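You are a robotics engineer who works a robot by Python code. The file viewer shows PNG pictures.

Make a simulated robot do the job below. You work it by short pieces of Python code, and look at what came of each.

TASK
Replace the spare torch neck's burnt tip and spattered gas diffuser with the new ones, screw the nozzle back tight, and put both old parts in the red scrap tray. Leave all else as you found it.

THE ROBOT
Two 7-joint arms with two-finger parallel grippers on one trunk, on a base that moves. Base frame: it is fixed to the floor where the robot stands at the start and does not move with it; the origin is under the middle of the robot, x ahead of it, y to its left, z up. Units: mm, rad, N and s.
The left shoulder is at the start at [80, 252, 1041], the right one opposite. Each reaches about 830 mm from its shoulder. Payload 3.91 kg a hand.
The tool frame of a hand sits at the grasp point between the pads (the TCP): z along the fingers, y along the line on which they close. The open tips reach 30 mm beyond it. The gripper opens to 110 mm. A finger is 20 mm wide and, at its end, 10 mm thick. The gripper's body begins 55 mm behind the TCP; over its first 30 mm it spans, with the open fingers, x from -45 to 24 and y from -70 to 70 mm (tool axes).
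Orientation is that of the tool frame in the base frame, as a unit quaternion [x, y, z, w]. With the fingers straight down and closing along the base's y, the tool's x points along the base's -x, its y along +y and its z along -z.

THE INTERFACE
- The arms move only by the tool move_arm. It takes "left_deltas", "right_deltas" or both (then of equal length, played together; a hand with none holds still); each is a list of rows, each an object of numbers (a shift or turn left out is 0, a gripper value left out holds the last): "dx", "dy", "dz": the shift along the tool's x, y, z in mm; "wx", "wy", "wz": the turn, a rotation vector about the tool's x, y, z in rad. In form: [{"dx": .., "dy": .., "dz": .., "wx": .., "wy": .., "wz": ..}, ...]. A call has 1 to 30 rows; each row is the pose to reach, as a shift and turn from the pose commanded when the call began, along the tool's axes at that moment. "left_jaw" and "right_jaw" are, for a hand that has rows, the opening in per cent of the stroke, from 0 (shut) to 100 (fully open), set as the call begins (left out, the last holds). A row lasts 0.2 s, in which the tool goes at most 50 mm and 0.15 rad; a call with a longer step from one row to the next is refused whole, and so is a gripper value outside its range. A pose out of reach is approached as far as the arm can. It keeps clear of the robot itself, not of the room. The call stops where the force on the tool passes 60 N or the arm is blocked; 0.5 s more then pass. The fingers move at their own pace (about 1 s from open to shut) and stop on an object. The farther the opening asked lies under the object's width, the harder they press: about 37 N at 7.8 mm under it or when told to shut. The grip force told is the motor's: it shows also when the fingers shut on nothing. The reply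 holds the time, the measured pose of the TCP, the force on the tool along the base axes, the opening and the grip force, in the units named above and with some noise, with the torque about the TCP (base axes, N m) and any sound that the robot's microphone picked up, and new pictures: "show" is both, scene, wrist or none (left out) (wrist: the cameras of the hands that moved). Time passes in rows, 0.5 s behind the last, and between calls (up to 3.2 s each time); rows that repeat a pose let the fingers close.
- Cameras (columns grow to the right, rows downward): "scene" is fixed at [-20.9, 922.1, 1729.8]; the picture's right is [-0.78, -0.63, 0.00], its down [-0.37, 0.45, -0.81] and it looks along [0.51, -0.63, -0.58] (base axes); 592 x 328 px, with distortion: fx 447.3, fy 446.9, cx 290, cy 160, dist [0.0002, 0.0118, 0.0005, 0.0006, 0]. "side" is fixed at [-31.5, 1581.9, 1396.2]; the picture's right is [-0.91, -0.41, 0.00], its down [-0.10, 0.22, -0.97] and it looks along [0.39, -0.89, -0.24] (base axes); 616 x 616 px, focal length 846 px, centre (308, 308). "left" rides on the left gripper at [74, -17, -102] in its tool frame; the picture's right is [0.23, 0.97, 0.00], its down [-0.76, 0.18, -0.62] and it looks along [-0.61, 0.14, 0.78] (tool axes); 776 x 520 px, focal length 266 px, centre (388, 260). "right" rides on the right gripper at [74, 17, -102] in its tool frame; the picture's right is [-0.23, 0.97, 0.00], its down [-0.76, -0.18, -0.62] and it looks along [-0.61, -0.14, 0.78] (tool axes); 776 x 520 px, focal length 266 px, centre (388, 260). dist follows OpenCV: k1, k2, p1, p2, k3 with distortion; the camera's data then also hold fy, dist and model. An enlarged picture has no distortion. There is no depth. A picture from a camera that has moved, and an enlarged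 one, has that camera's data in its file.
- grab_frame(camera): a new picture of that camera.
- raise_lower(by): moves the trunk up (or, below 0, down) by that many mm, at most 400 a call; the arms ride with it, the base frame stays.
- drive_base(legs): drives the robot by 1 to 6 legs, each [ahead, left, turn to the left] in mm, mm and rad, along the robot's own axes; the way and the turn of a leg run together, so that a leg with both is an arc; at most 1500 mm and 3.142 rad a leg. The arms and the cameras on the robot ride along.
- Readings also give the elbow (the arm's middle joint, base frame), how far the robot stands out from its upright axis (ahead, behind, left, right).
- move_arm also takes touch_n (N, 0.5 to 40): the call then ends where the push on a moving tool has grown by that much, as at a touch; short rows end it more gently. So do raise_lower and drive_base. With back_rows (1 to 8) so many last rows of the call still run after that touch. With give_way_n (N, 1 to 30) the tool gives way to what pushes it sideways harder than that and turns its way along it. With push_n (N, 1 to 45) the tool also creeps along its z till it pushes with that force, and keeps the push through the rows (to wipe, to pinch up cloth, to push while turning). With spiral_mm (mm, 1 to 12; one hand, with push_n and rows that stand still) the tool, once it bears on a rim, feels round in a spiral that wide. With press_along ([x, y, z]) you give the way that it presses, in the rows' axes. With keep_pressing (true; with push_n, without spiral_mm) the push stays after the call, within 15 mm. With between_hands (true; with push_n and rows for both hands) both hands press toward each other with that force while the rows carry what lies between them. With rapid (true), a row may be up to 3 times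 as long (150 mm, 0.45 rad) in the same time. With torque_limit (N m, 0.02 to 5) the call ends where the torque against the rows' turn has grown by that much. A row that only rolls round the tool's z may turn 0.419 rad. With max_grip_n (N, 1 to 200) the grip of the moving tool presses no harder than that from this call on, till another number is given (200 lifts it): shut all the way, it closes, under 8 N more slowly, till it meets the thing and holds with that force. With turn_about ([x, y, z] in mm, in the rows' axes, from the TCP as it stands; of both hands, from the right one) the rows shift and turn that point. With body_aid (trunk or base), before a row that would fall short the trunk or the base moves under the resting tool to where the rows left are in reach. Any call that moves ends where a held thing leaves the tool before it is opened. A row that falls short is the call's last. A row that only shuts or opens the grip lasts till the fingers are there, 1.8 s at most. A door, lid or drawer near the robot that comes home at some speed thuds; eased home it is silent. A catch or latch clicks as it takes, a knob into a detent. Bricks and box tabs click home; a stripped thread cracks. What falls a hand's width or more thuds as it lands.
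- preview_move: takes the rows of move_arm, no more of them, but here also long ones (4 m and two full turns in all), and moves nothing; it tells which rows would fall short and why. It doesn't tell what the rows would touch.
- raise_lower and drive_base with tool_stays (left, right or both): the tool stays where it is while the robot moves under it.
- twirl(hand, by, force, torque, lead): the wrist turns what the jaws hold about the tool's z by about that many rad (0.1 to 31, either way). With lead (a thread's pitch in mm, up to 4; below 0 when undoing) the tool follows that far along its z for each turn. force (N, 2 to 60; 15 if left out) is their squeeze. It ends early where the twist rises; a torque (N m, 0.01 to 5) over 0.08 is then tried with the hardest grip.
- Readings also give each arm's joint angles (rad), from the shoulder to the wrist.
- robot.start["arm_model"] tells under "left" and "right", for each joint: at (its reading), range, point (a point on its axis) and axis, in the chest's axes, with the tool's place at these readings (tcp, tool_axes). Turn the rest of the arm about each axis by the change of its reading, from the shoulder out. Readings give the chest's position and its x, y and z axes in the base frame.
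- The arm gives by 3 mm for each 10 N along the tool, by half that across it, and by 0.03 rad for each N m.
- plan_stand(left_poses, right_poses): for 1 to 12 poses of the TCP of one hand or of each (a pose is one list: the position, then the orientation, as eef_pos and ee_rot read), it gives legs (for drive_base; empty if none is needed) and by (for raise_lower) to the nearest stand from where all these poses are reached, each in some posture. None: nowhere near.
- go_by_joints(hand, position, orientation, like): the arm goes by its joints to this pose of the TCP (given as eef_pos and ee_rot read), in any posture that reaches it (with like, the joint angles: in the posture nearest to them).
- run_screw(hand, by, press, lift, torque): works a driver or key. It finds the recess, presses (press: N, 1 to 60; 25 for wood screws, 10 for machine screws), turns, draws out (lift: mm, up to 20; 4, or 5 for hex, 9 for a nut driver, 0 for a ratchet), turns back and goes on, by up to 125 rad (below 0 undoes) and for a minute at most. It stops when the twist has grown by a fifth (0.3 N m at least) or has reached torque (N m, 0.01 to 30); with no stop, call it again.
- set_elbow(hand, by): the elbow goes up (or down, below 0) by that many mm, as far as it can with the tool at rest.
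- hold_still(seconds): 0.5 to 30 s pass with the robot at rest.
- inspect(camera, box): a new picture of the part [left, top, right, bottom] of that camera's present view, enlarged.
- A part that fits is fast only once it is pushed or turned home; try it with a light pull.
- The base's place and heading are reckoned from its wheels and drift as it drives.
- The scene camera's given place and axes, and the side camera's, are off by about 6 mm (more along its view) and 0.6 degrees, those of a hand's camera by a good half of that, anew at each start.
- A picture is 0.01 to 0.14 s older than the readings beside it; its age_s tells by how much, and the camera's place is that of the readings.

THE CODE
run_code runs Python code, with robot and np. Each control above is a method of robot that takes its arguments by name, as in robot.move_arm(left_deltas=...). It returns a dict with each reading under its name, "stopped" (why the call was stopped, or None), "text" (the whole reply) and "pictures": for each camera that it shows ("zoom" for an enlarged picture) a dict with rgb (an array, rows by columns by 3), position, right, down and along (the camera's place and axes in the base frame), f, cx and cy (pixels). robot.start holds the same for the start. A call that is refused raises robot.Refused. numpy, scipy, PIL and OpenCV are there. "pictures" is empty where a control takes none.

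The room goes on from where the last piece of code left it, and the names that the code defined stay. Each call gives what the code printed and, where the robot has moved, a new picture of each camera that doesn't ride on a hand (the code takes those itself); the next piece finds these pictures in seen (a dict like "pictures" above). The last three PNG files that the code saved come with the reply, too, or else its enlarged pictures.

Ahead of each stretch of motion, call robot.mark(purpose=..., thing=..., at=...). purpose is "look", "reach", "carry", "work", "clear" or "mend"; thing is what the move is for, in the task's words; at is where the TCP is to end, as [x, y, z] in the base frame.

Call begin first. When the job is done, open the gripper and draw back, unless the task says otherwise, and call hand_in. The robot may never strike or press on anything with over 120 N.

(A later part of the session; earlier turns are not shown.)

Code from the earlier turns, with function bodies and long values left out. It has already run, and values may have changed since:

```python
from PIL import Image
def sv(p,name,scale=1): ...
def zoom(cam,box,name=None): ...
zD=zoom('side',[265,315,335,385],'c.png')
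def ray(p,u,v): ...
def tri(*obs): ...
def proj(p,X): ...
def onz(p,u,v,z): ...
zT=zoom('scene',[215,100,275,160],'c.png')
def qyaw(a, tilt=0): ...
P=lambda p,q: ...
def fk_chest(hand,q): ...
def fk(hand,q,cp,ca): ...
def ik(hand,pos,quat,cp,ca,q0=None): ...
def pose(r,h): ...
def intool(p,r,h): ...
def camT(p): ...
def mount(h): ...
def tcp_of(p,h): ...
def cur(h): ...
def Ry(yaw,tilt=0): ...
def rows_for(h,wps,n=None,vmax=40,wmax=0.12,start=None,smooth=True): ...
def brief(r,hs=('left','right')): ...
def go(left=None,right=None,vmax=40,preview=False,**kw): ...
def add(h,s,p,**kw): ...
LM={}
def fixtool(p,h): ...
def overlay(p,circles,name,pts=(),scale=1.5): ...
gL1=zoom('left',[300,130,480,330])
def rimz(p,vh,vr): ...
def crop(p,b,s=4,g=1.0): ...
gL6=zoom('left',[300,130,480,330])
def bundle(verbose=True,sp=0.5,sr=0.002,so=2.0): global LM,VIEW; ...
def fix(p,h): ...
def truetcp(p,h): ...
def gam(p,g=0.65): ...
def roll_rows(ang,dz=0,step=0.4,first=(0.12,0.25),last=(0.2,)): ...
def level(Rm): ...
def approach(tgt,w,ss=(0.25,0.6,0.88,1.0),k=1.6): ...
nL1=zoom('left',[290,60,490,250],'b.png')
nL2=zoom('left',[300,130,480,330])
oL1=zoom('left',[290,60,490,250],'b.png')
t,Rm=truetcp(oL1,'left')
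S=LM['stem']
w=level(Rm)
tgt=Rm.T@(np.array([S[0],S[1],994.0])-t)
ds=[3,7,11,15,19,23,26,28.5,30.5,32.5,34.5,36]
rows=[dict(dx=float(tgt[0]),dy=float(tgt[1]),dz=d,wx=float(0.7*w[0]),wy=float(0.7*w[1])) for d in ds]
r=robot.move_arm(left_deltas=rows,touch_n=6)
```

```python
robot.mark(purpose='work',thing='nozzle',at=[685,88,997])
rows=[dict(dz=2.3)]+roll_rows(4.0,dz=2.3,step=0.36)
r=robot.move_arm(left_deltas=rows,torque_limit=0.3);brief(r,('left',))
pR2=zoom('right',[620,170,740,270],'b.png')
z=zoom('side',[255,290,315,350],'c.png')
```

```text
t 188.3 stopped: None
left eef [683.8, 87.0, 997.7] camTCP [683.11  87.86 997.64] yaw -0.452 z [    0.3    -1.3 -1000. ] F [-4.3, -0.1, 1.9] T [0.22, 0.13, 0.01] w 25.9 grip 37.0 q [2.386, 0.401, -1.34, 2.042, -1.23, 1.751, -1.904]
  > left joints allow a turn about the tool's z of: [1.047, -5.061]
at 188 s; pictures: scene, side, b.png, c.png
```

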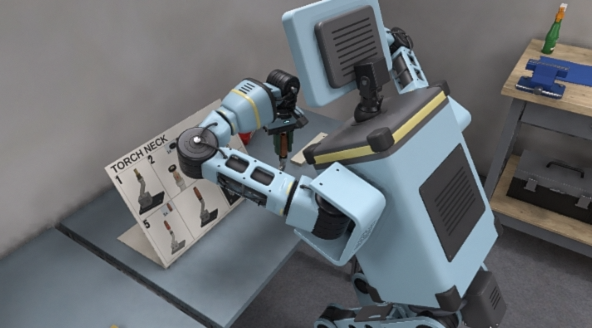

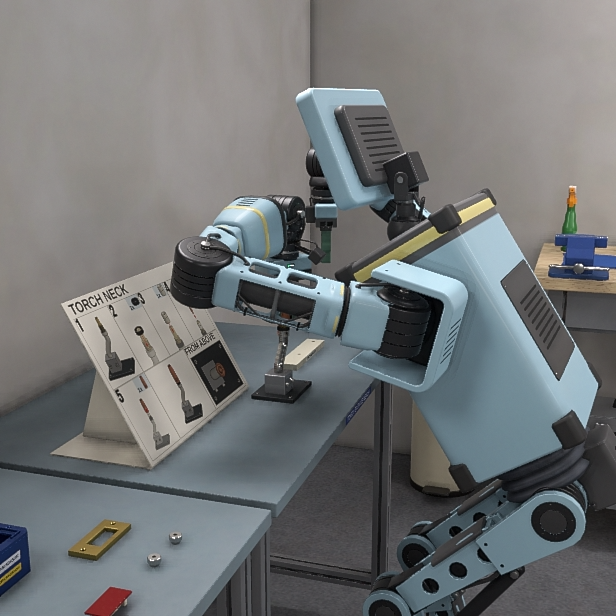

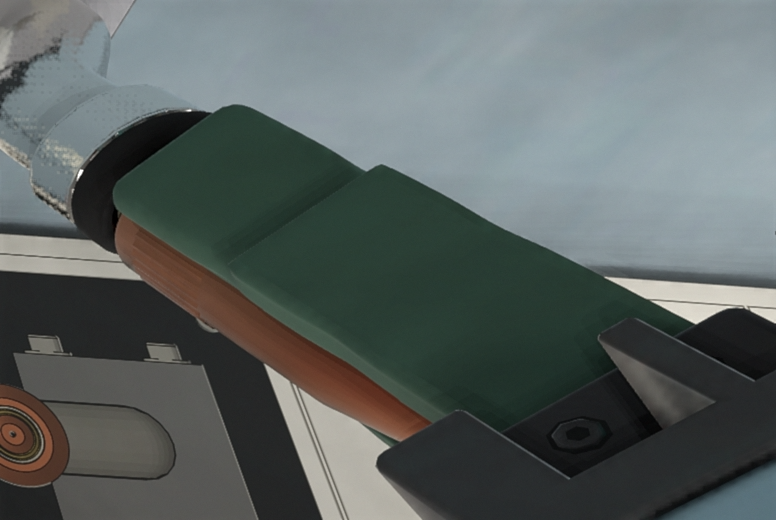

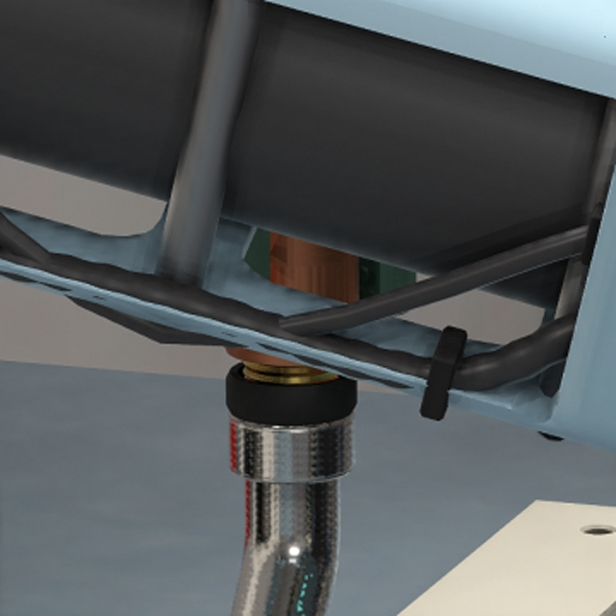

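```python
def back(ang,dx=0,dy=0,dz=0):
    rows=[dict(dx=dx,dy=dy,dz=dz)]+[dict(q,dx=dx,dy=dy) for q in roll_rows(-ang,dz=dz,step=0.41,first=(0.15,0.3),last=(0.25,))]
    return robot.move_arm(left_deltas=rows,left_jaw=33)
def stroke(ang,lim,step=0.36):
    dz=ang/np.pi
    rows=[{},dict(dz=dz)]+roll_rows(ang,dz=dz,step=step)
    return robot.move_arm(left_deltas=rows,left_jaw=0,torque_limit=lim)
robot.mark(purpose='work',thing='nozzle',at=[685,88,993])
turned=4.0
for i in range(3):
    r=back(4.0,*((0.3,-0.15,-0.6) if i==0 else (0,0,0)));brief(r,('left',))
    if r['stopped']: break
    r=stroke(4.0,0.3);brief(r,('left',))
    if r['stopped']: break
    turned+=4.0
print(turned)
pR3=zoom('right',[620,170,740,270],'b.png')
z=zoom('side',[255,290,315,350],'c.png')
```

```text
t 191.9 stopped: None
left eef [685.1, 88.5, 997.1] camTCP [683.69  89.19 995.82] yaw -2.733 z [    4.1    -3.8 -1000. ] F [0.5, 0.4, -0.6] T [-0.02, 0.0, -0.04] w 35.9 grip 0.2 q [2.67, 0.424, -1.637, 2.044, -1.087, 1.492, 1.986]
  > left joints allow a turn about the tool's z of: [5.061, -1.047]
t 195.6 stopped: None
left eef [683.5, 85.9, 995.2] camTCP [684.21  87.84 995.72] yaw -0.455 z [   -1.      0.3 -1000. ] F [-2.1, -2.3, 0.7] T [0.14, 0.08, 0.04] w 25.1 grip 37.0 q [2.351, 0.4, -1.333, 2.047, -1.253, 1.759, -1.906]
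  > left joints allow a turn about the tool's z of: [1.047, -5.061]
t 198.9 stopped: None
left eef [685.0, 89.0, 996.2] camTCP [684.66  88.56 996.44] yaw -2.730 z [    3.2    -3.  -1000. ] F [-0.6, -0.6, -0.3] T [0.0, 0.02, 0.01] w 35.9 grip 0.1 q [2.658, 0.422, -1.655, 2.047, -1.101, 1.477, 1.988]
  > left joints allow a turn about the tool's z of: [5.061, -1.047]
t 202.6 stopped: None
left eef [683.4, 87.0, 995.0] camTCP [683.72  88.59 993.48] yaw -0.458 z [   -1.5     0.4 -1000. ] F [-3.3, -0.2, 0.2] T [0.09, 0.16, 0.01] w 25.9 grip 37.4 q [2.34, 0.403, -1.342, 2.054, -1.264, 1.751, -1.906]
  > left joints allow a turn about the tool's z of: [1.047, -5.061]
t 205.9 stopped: None
left eef [684.4, 87.3, 993.8] camTCP [685.05  90.11 993.42] yaw -2.731 z [   -0.2    -2.3 -1000. ] F [-0.5, 1.1, 0.1] T [-0.03, 0.01, 0.01] w 35.9 grip 0.0 q [2.642, 0.424, -1.655, 2.053, -1.112, 1.475, 1.99]
  > left joints allow a turn about the tool's z of: [5.061, -1.047]
t 209.5 stopped: None
left eef [684.4, 88.3, 993.5] camTCP [684.34  87.42 992.63] yaw -0.452 z [   -0.4     2.3 -1000. ] F [-3.3, -0.2, -0.1] T [0.26, 0.19, 0.0] w 25.9 grip 37.2 q [2.334, 0.4, -1.337, 2.053, -1.267, 1.758, -1.899]
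  > left joints allow a turn about the tool's z of: [1.047, -5.061]
16.0
at 209 s; pictures: scene, side, b.png, c.png
```

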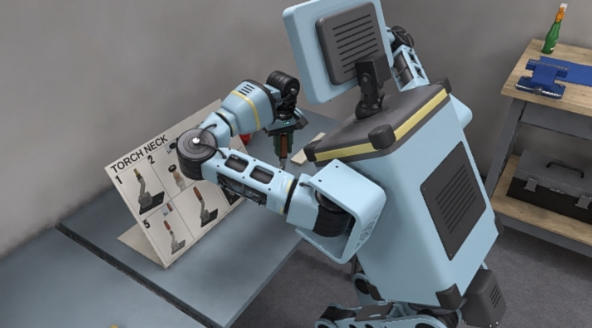

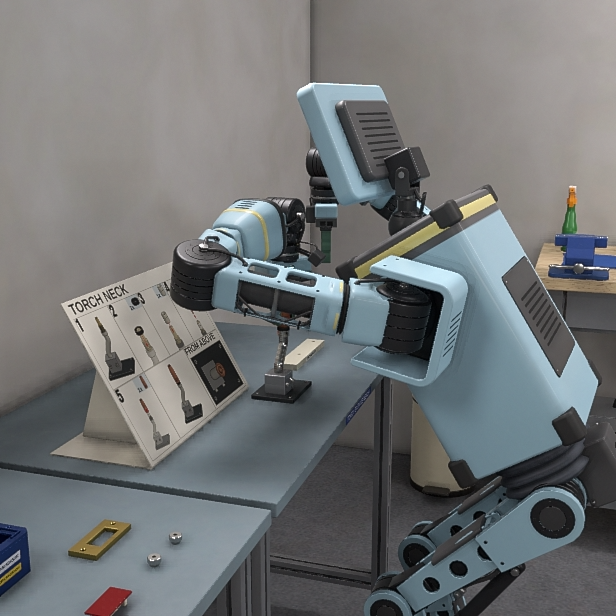

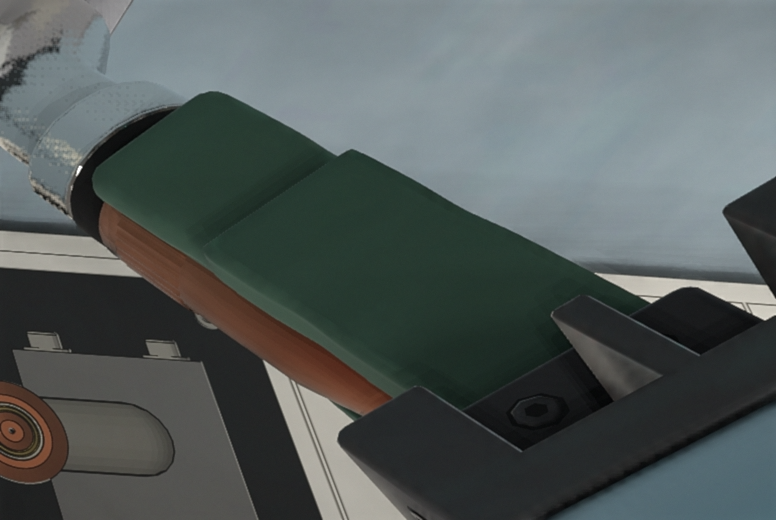

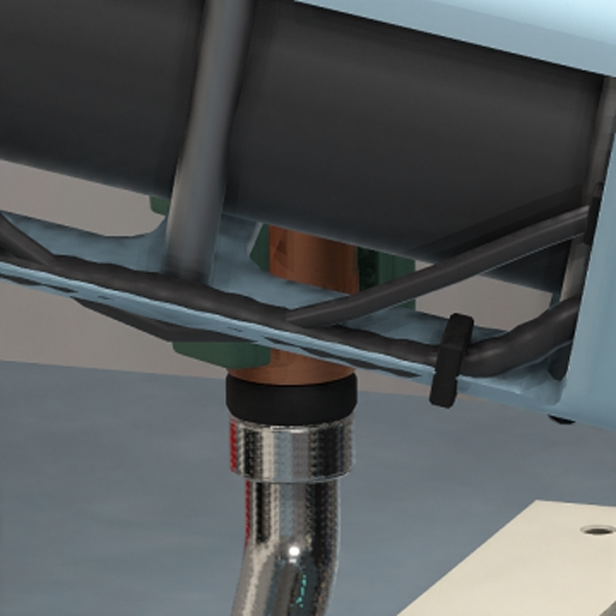

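```python
robot.mark(purpose='work',thing='nozzle',at=[685,88,992])
r=back(4.4);brief(r,('left',));yaw_start=np.arctan2(-cur('left')[1][1,0],-cur('left')[1][0,0])
rows=[{},dict(dz=1.1)]+[dict(wz=a,dz=1.1) for a in np.cumsum([0.12,0.25,0.33,0.33,0.33,0.33,0.3,0.25]+[0.14]*15).tolist()]
r=robot.move_arm(left_deltas=rows,left_jaw=0,max_grip_n=24,torque_limit=0.3);brief(r,('left',))
yaw_end=np.arctan2(-cur('left')[1][1,0],-cur('left')[1][0,0]);print('turned',(yaw_start-yaw_end)%(2*np.pi))
pR4=zoom('right',[620,170,740,270],'b.png')
z=zoom('side',[255,290,315,350],'c.png')
```

```text
t 213.0 stopped: None
left eef [685.1, 86.7, 992.8] camTCP [683.61  87.44 992.54] yaw -2.327 z [   -1.4     0.3 -1000. ] F [-0.1, -0.6, -0.4] T [0.0, 0.01, 0.04] w 36.1 grip 0.1 q [2.686, 0.415, -1.703, 2.053, -1.087, 1.435, 2.377]
  > left joints allow a turn about the tool's z of: [5.585, -0.698]
t 218.4 stopped: stopped in row 19 (left hand): the torque grew by the amount asked; the commanded pose is now the measured one
left eef [684.4, 88.3, 992.4] camTCP [685.57  89.45 991.31] yaw 0.687 z [   -1.1    -0.6 -1000. ] F [2.1, 0.8, 0.9] T [0.06, -0.09, -0.15] w 25.2 grip 19.7 q [2.327, 0.401, -1.344, 2.056, -1.276, 1.751, -0.763]
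  > left joints allow a turn about the tool's z of: [2.269, -4.014]
  > stopped in row 19 (left hand): the torque grew by the amount asked; the commanded pose is now the measured one
turned 3.269493284882205
at 218 s; pictures: scene, side, b.png, c.png
```

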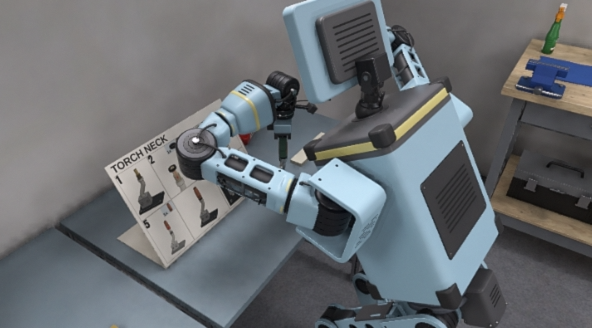

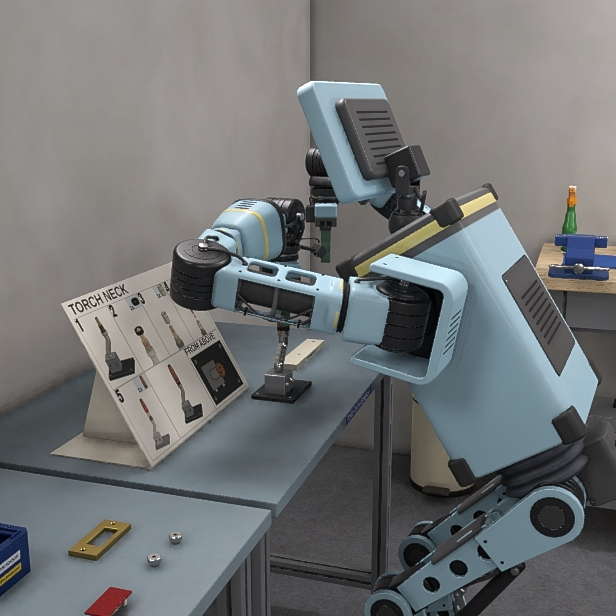

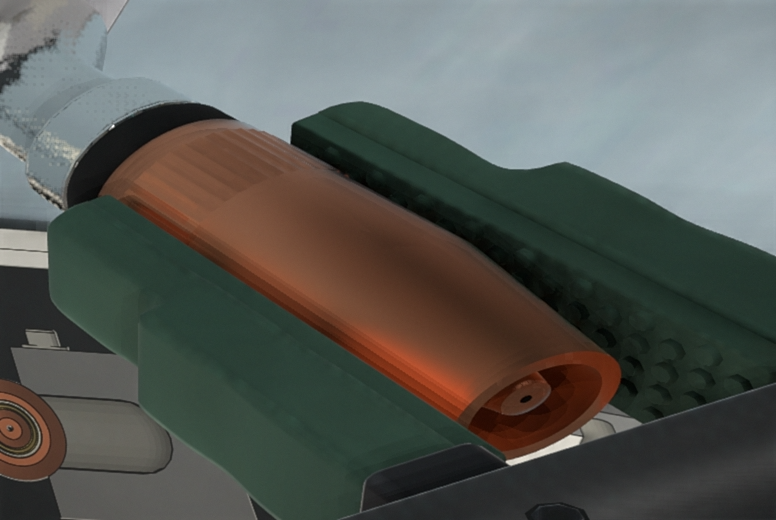

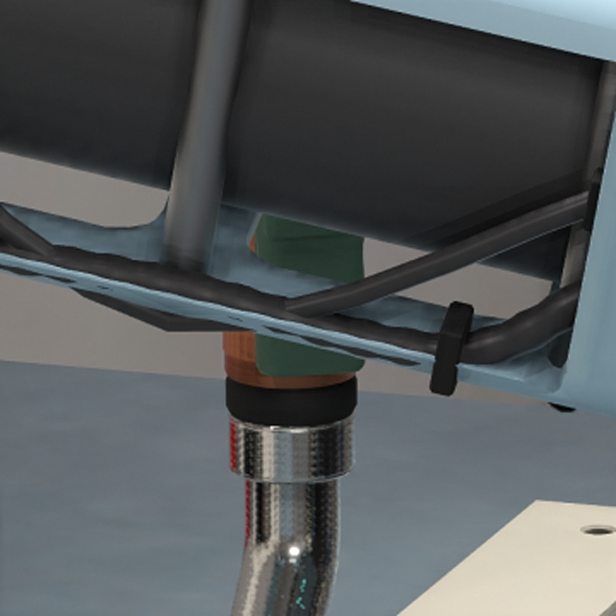

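```python
robot.mark(purpose='work',thing='nozzle',at=[685,88,992])
rows=[{}]+[dict(wz=0.03*i,dz=0.01*i) for i in range(1,26)]
r=robot.move_arm(left_deltas=rows,left_jaw=0,max_grip_n=200,torque_limit=0.7);brief(r,('left',))
pR5=zoom('right',[620,170,740,270],'b.png')
z=zoom('side',[255,290,315,350],'c.png')
```

```text
t 225.0 stopped: stopped in row 21 (left hand): the torque grew by the amount asked; the commanded pose is now the measured one
left eef [684.4, 88.0, 992.4] camTCP [685.06  88.35 991.2 ] yaw 0.154 z [    0.1    -0.4 -1000. ] F [0.6, 0.7, 0.7] T [-0.13, 0.07, -0.13] w 25.2 grip 36.7 q [2.332, 0.4, -1.339, 2.053, -1.272, 1.754, -1.295]
  > left joints allow a turn about the tool's z of: [1.745, -4.538]
  > stopped in row 21 (left hand): the torque grew by the amount asked; the commanded pose is now the measured one
at 225 s; pictures: scene, side, b.png, c.png
```

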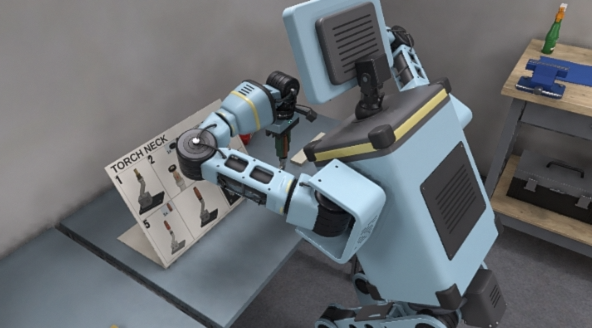

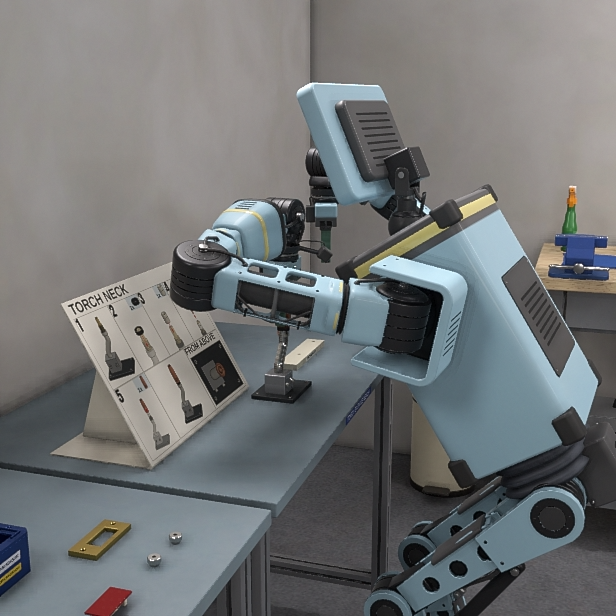

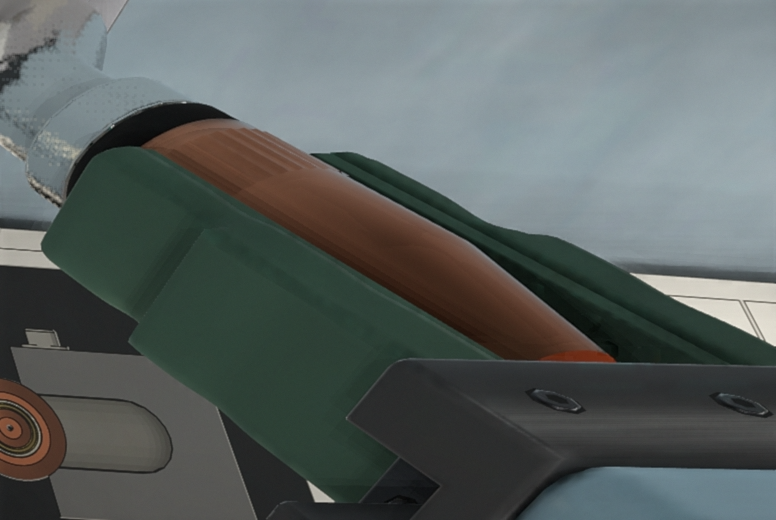

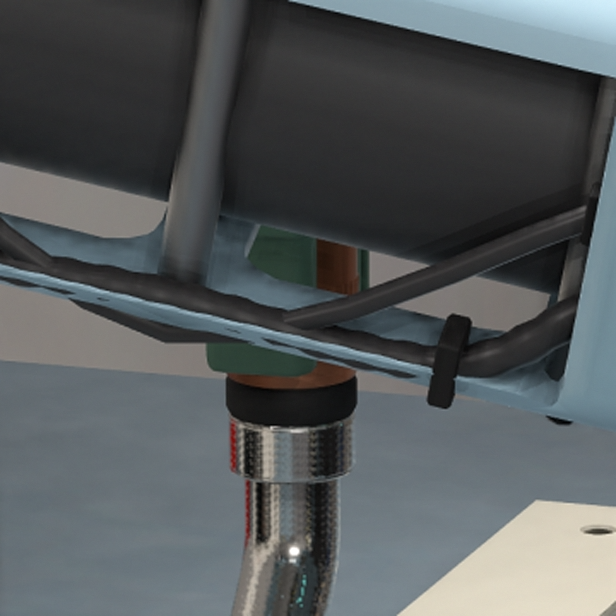

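```python
zs=[zoom('side',[265,315,335,385]) for i in range(4)]
A=np.asarray(zD['rgb']).astype(float);B=np.mean([np.asarray(q['rgb']).astype(float) for q in zs],0)
Image.fromarray(np.hstack([crop(zD,[80,60,240,210],3),crop(dict(rgb=B),[80,60,240,210],3)])).save('a.png')
def edge(I,c0,c1,r0,r1):
    p=(I[r0:r1,c0:c1,0]-I[r0:r1,c0:c1,2]).mean(1);hi=p[3:7].mean();lo=p[-4:].mean();mid=(hi+lo)/2
    k=np.where(p>mid)[0][-1];return r0+k+(p[k]-mid)/(p[k]-p[k+1])
for c in ((130,150),(150,170),(170,190),(190,205)): print(c,edge(A,*c,100,126),edge(B,*c,100,126))
print('mm per px',1712/7446.8/0.97)
qL5=zoom('left',[300,130,480,330])
b=[295,370,465,470]
Image.fromarray(np.hstack([crop(gL1,b,3,0.55),crop(qL5,b,3,0.55)])).save('b.png')
```

```text
(130, 150) 111.86669741697418 112.0195885005637
(150, 170) 112.87403474903475 112.87660256410257
(170, 190) 112.0391865079365 112.00409356725146
(190, 205) 109.3625 109.33253358925144
mm per px 0.23700763463611854
at 225 s; pictures: a.png, b.png
```

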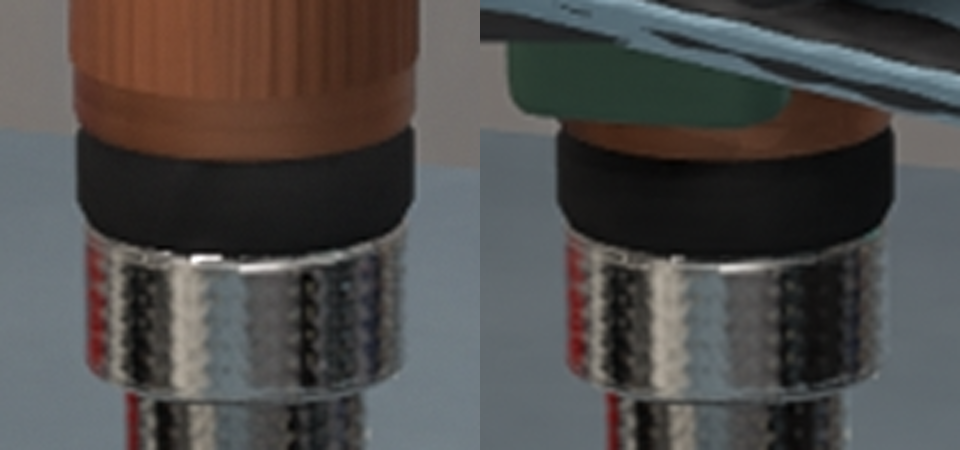

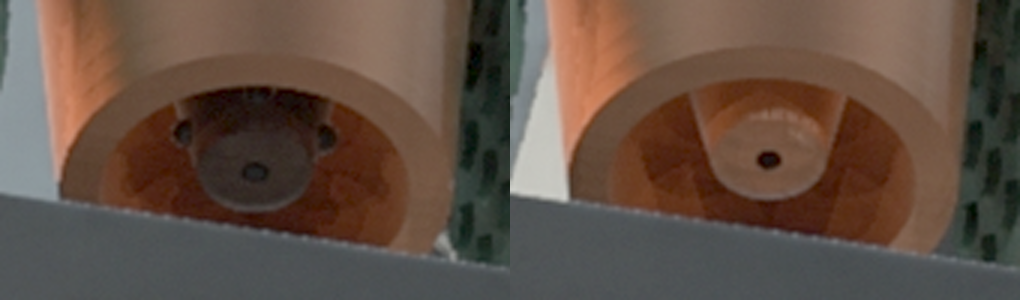

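```python
robot.mark(purpose='clear',thing='nozzle',at=[640,250,1100])
r=robot.move_arm(left_deltas=[{}],left_jaw=60);brief(r,('left',))
t0,Rc=cur('left')
r=go(left=[(t0+[0,0,100],Rc),([640,250,1100],Ry(0))],vmax=32,left_jaw=100)
Lx=robot.grab_frame(camera='left')['pictures']['left']; sv(Lx,'a.png',1.5)
Rx=robot.grab_frame(camera='right')['pictures']['right']; sv(Rx,'b.png',1.5)
fin=zoom('left',[110,60,350,220],'c.png')
```

```text
t 225.8 stopped: None
left eef [684.4, 88.0, 992.3] camTCP [685.07  88.83 992.62] yaw 0.159 z [   -0.3     1.6 -1000. ] F [-0.2, 0.8, -0.3] T [0.04, 0.02, 0.03] w 66.1 grip 0.1 q [2.334, 0.4, -1.339, 2.053, -1.271, 1.754, -1.288]
  > left joints allow a turn about the tool's z of: [1.745, -4.538]
t 228.2 stopped: None
left eef [639.9, 248.5, 1101.3] camTCP [ 640.7   249.85 1101.6 ] yaw 0.004 z [    3.6    -4.3 -1000. ] F [0.3, 0.1, 0.4] T [-0.01, 0.04, -0.01] w 109.8 grip 0.0 q [2.581, 0.876, -1.192, 2.164, -0.897, 1.951, -1.667]
  > left joints allow a turn about the tool's z of: [1.396, -4.712]
at 228 s; pictures: scene, side, a.png, b.png, c.png
```

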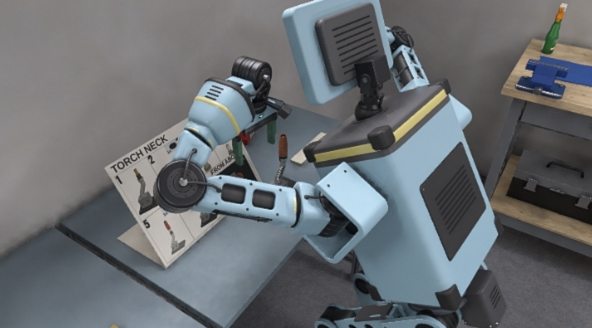

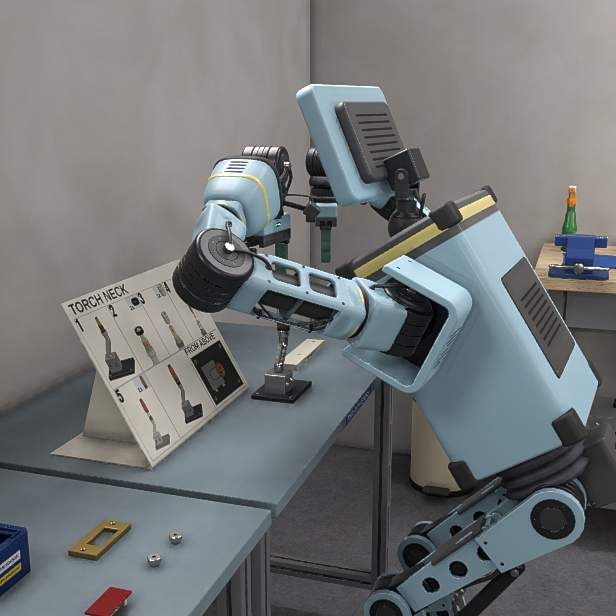

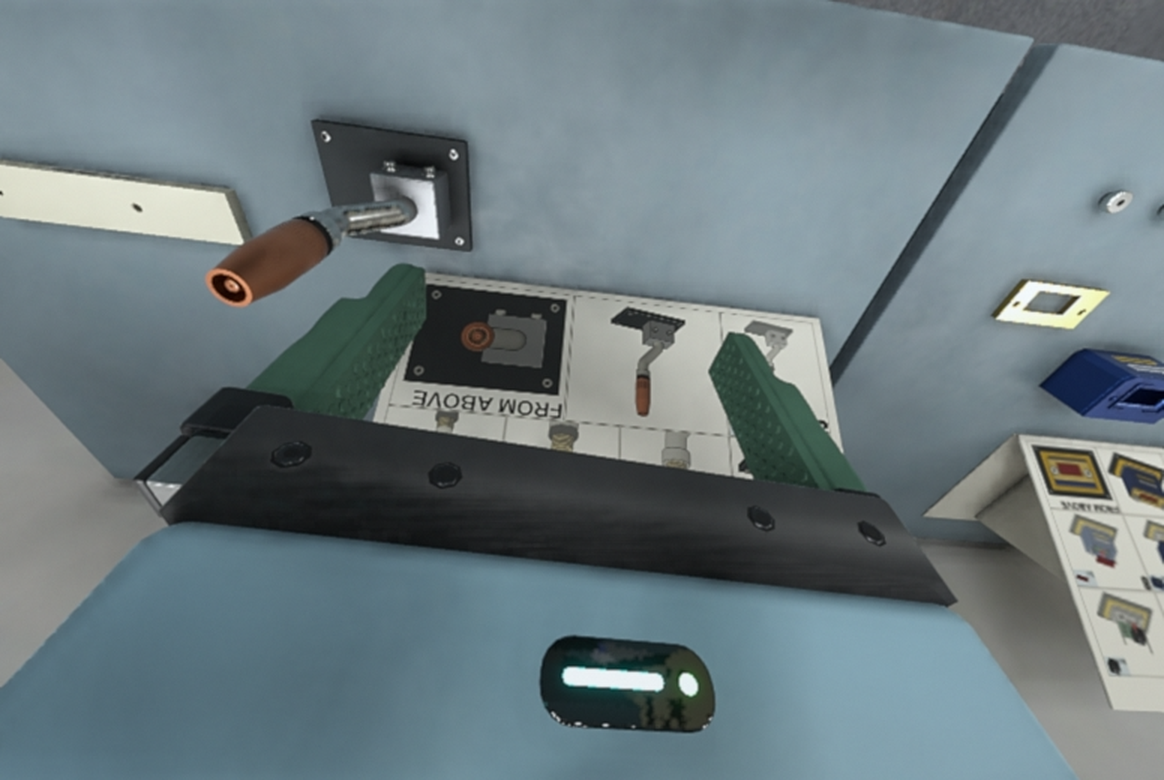

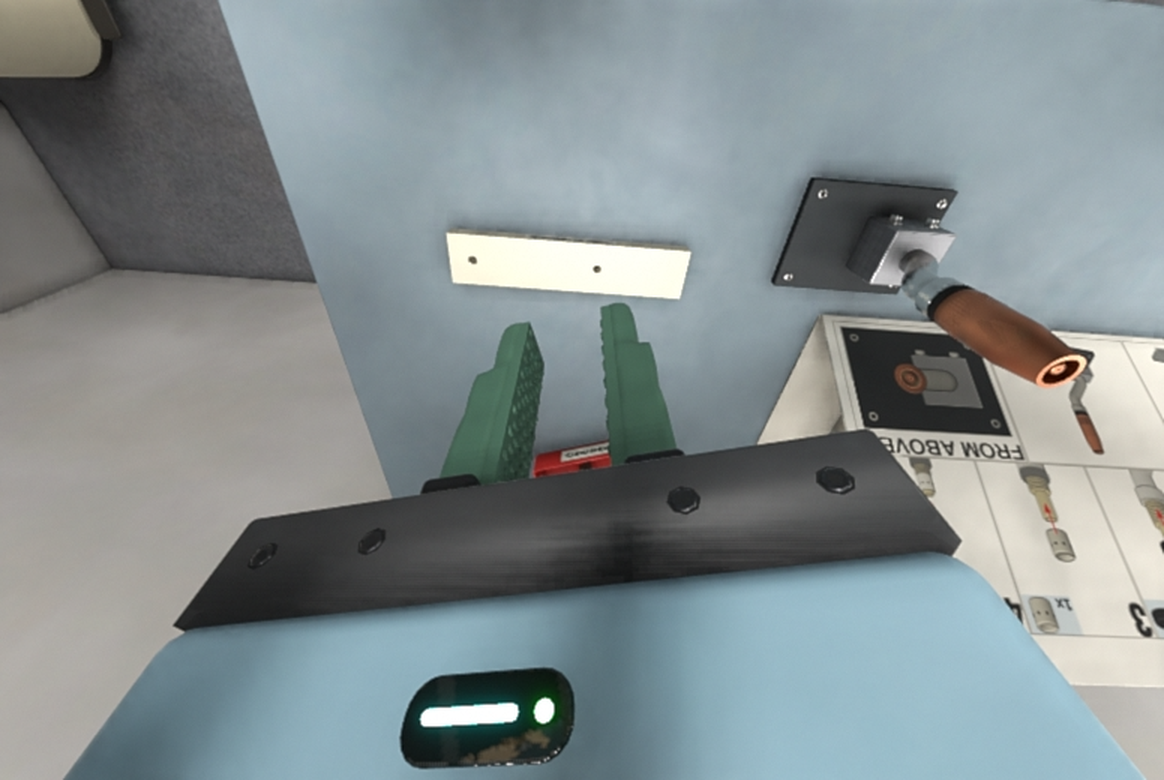

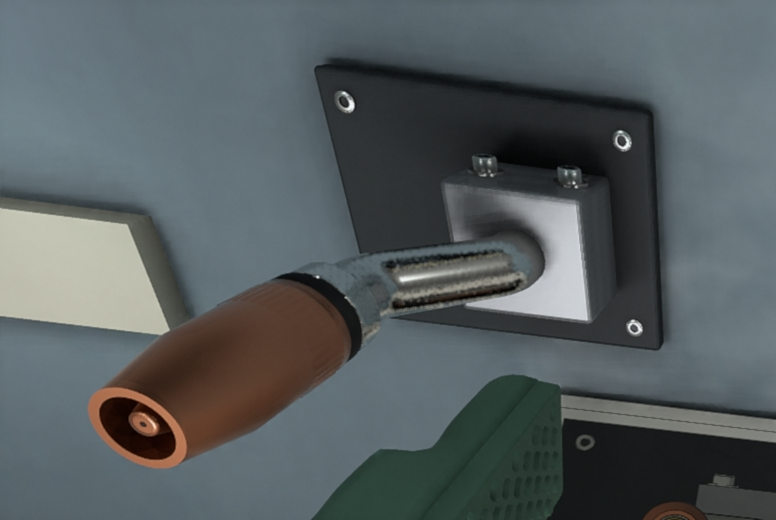

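```python
zT2=[zoom('scene',[215,100,275,160]) for i in range(3)]
A=np.asarray(zT['rgb']).astype(float);B=np.mean([np.asarray(q['rgb']).astype(float) for q in zT2],0)
def top(I,c0,c1):
    p=(I[175:196,c0:c1,0]-I[175:196,c0:c1,2]).mean(1);mid=(p[:4].mean()+p.max())/2;k=np.where(p>mid)[0][0];return 175+k-(p[k]-mid)/(p[k]-p[k-1])
for c in ((495,503),(500,508),(505,512)): print(top(A,*c),top(B,*c))
Image.fromarray(np.vstack([A,B]).astype(np.uint8)).save('a.png')
z=zoom('right',[345,280,425,330],'b.png')
```

```text
185.4188034188034 185.36996268656716
185.13027426160338 185.02805397727272
185.43367346938774 185.4086044520548
at 228 s; pictures: a.png, b.png
```

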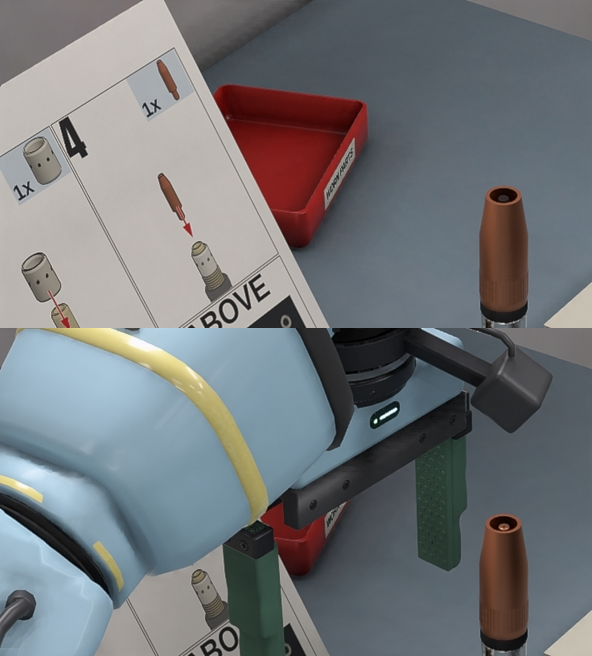

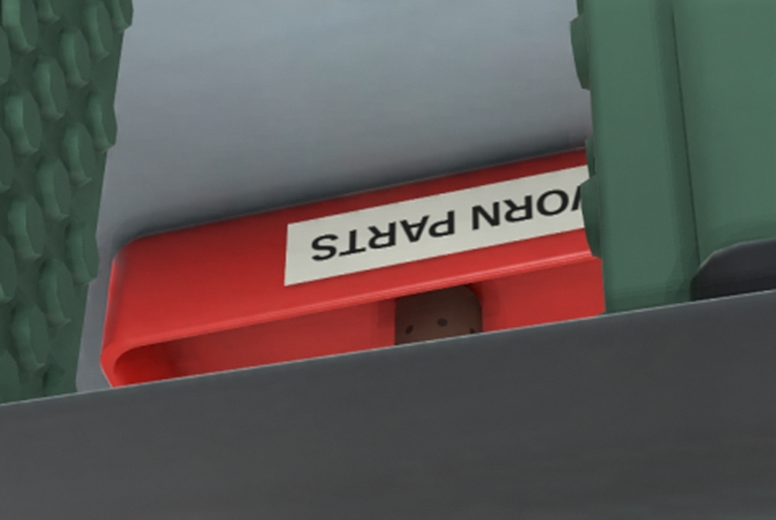

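Request:
hand_in()

```text
Handed in.
```

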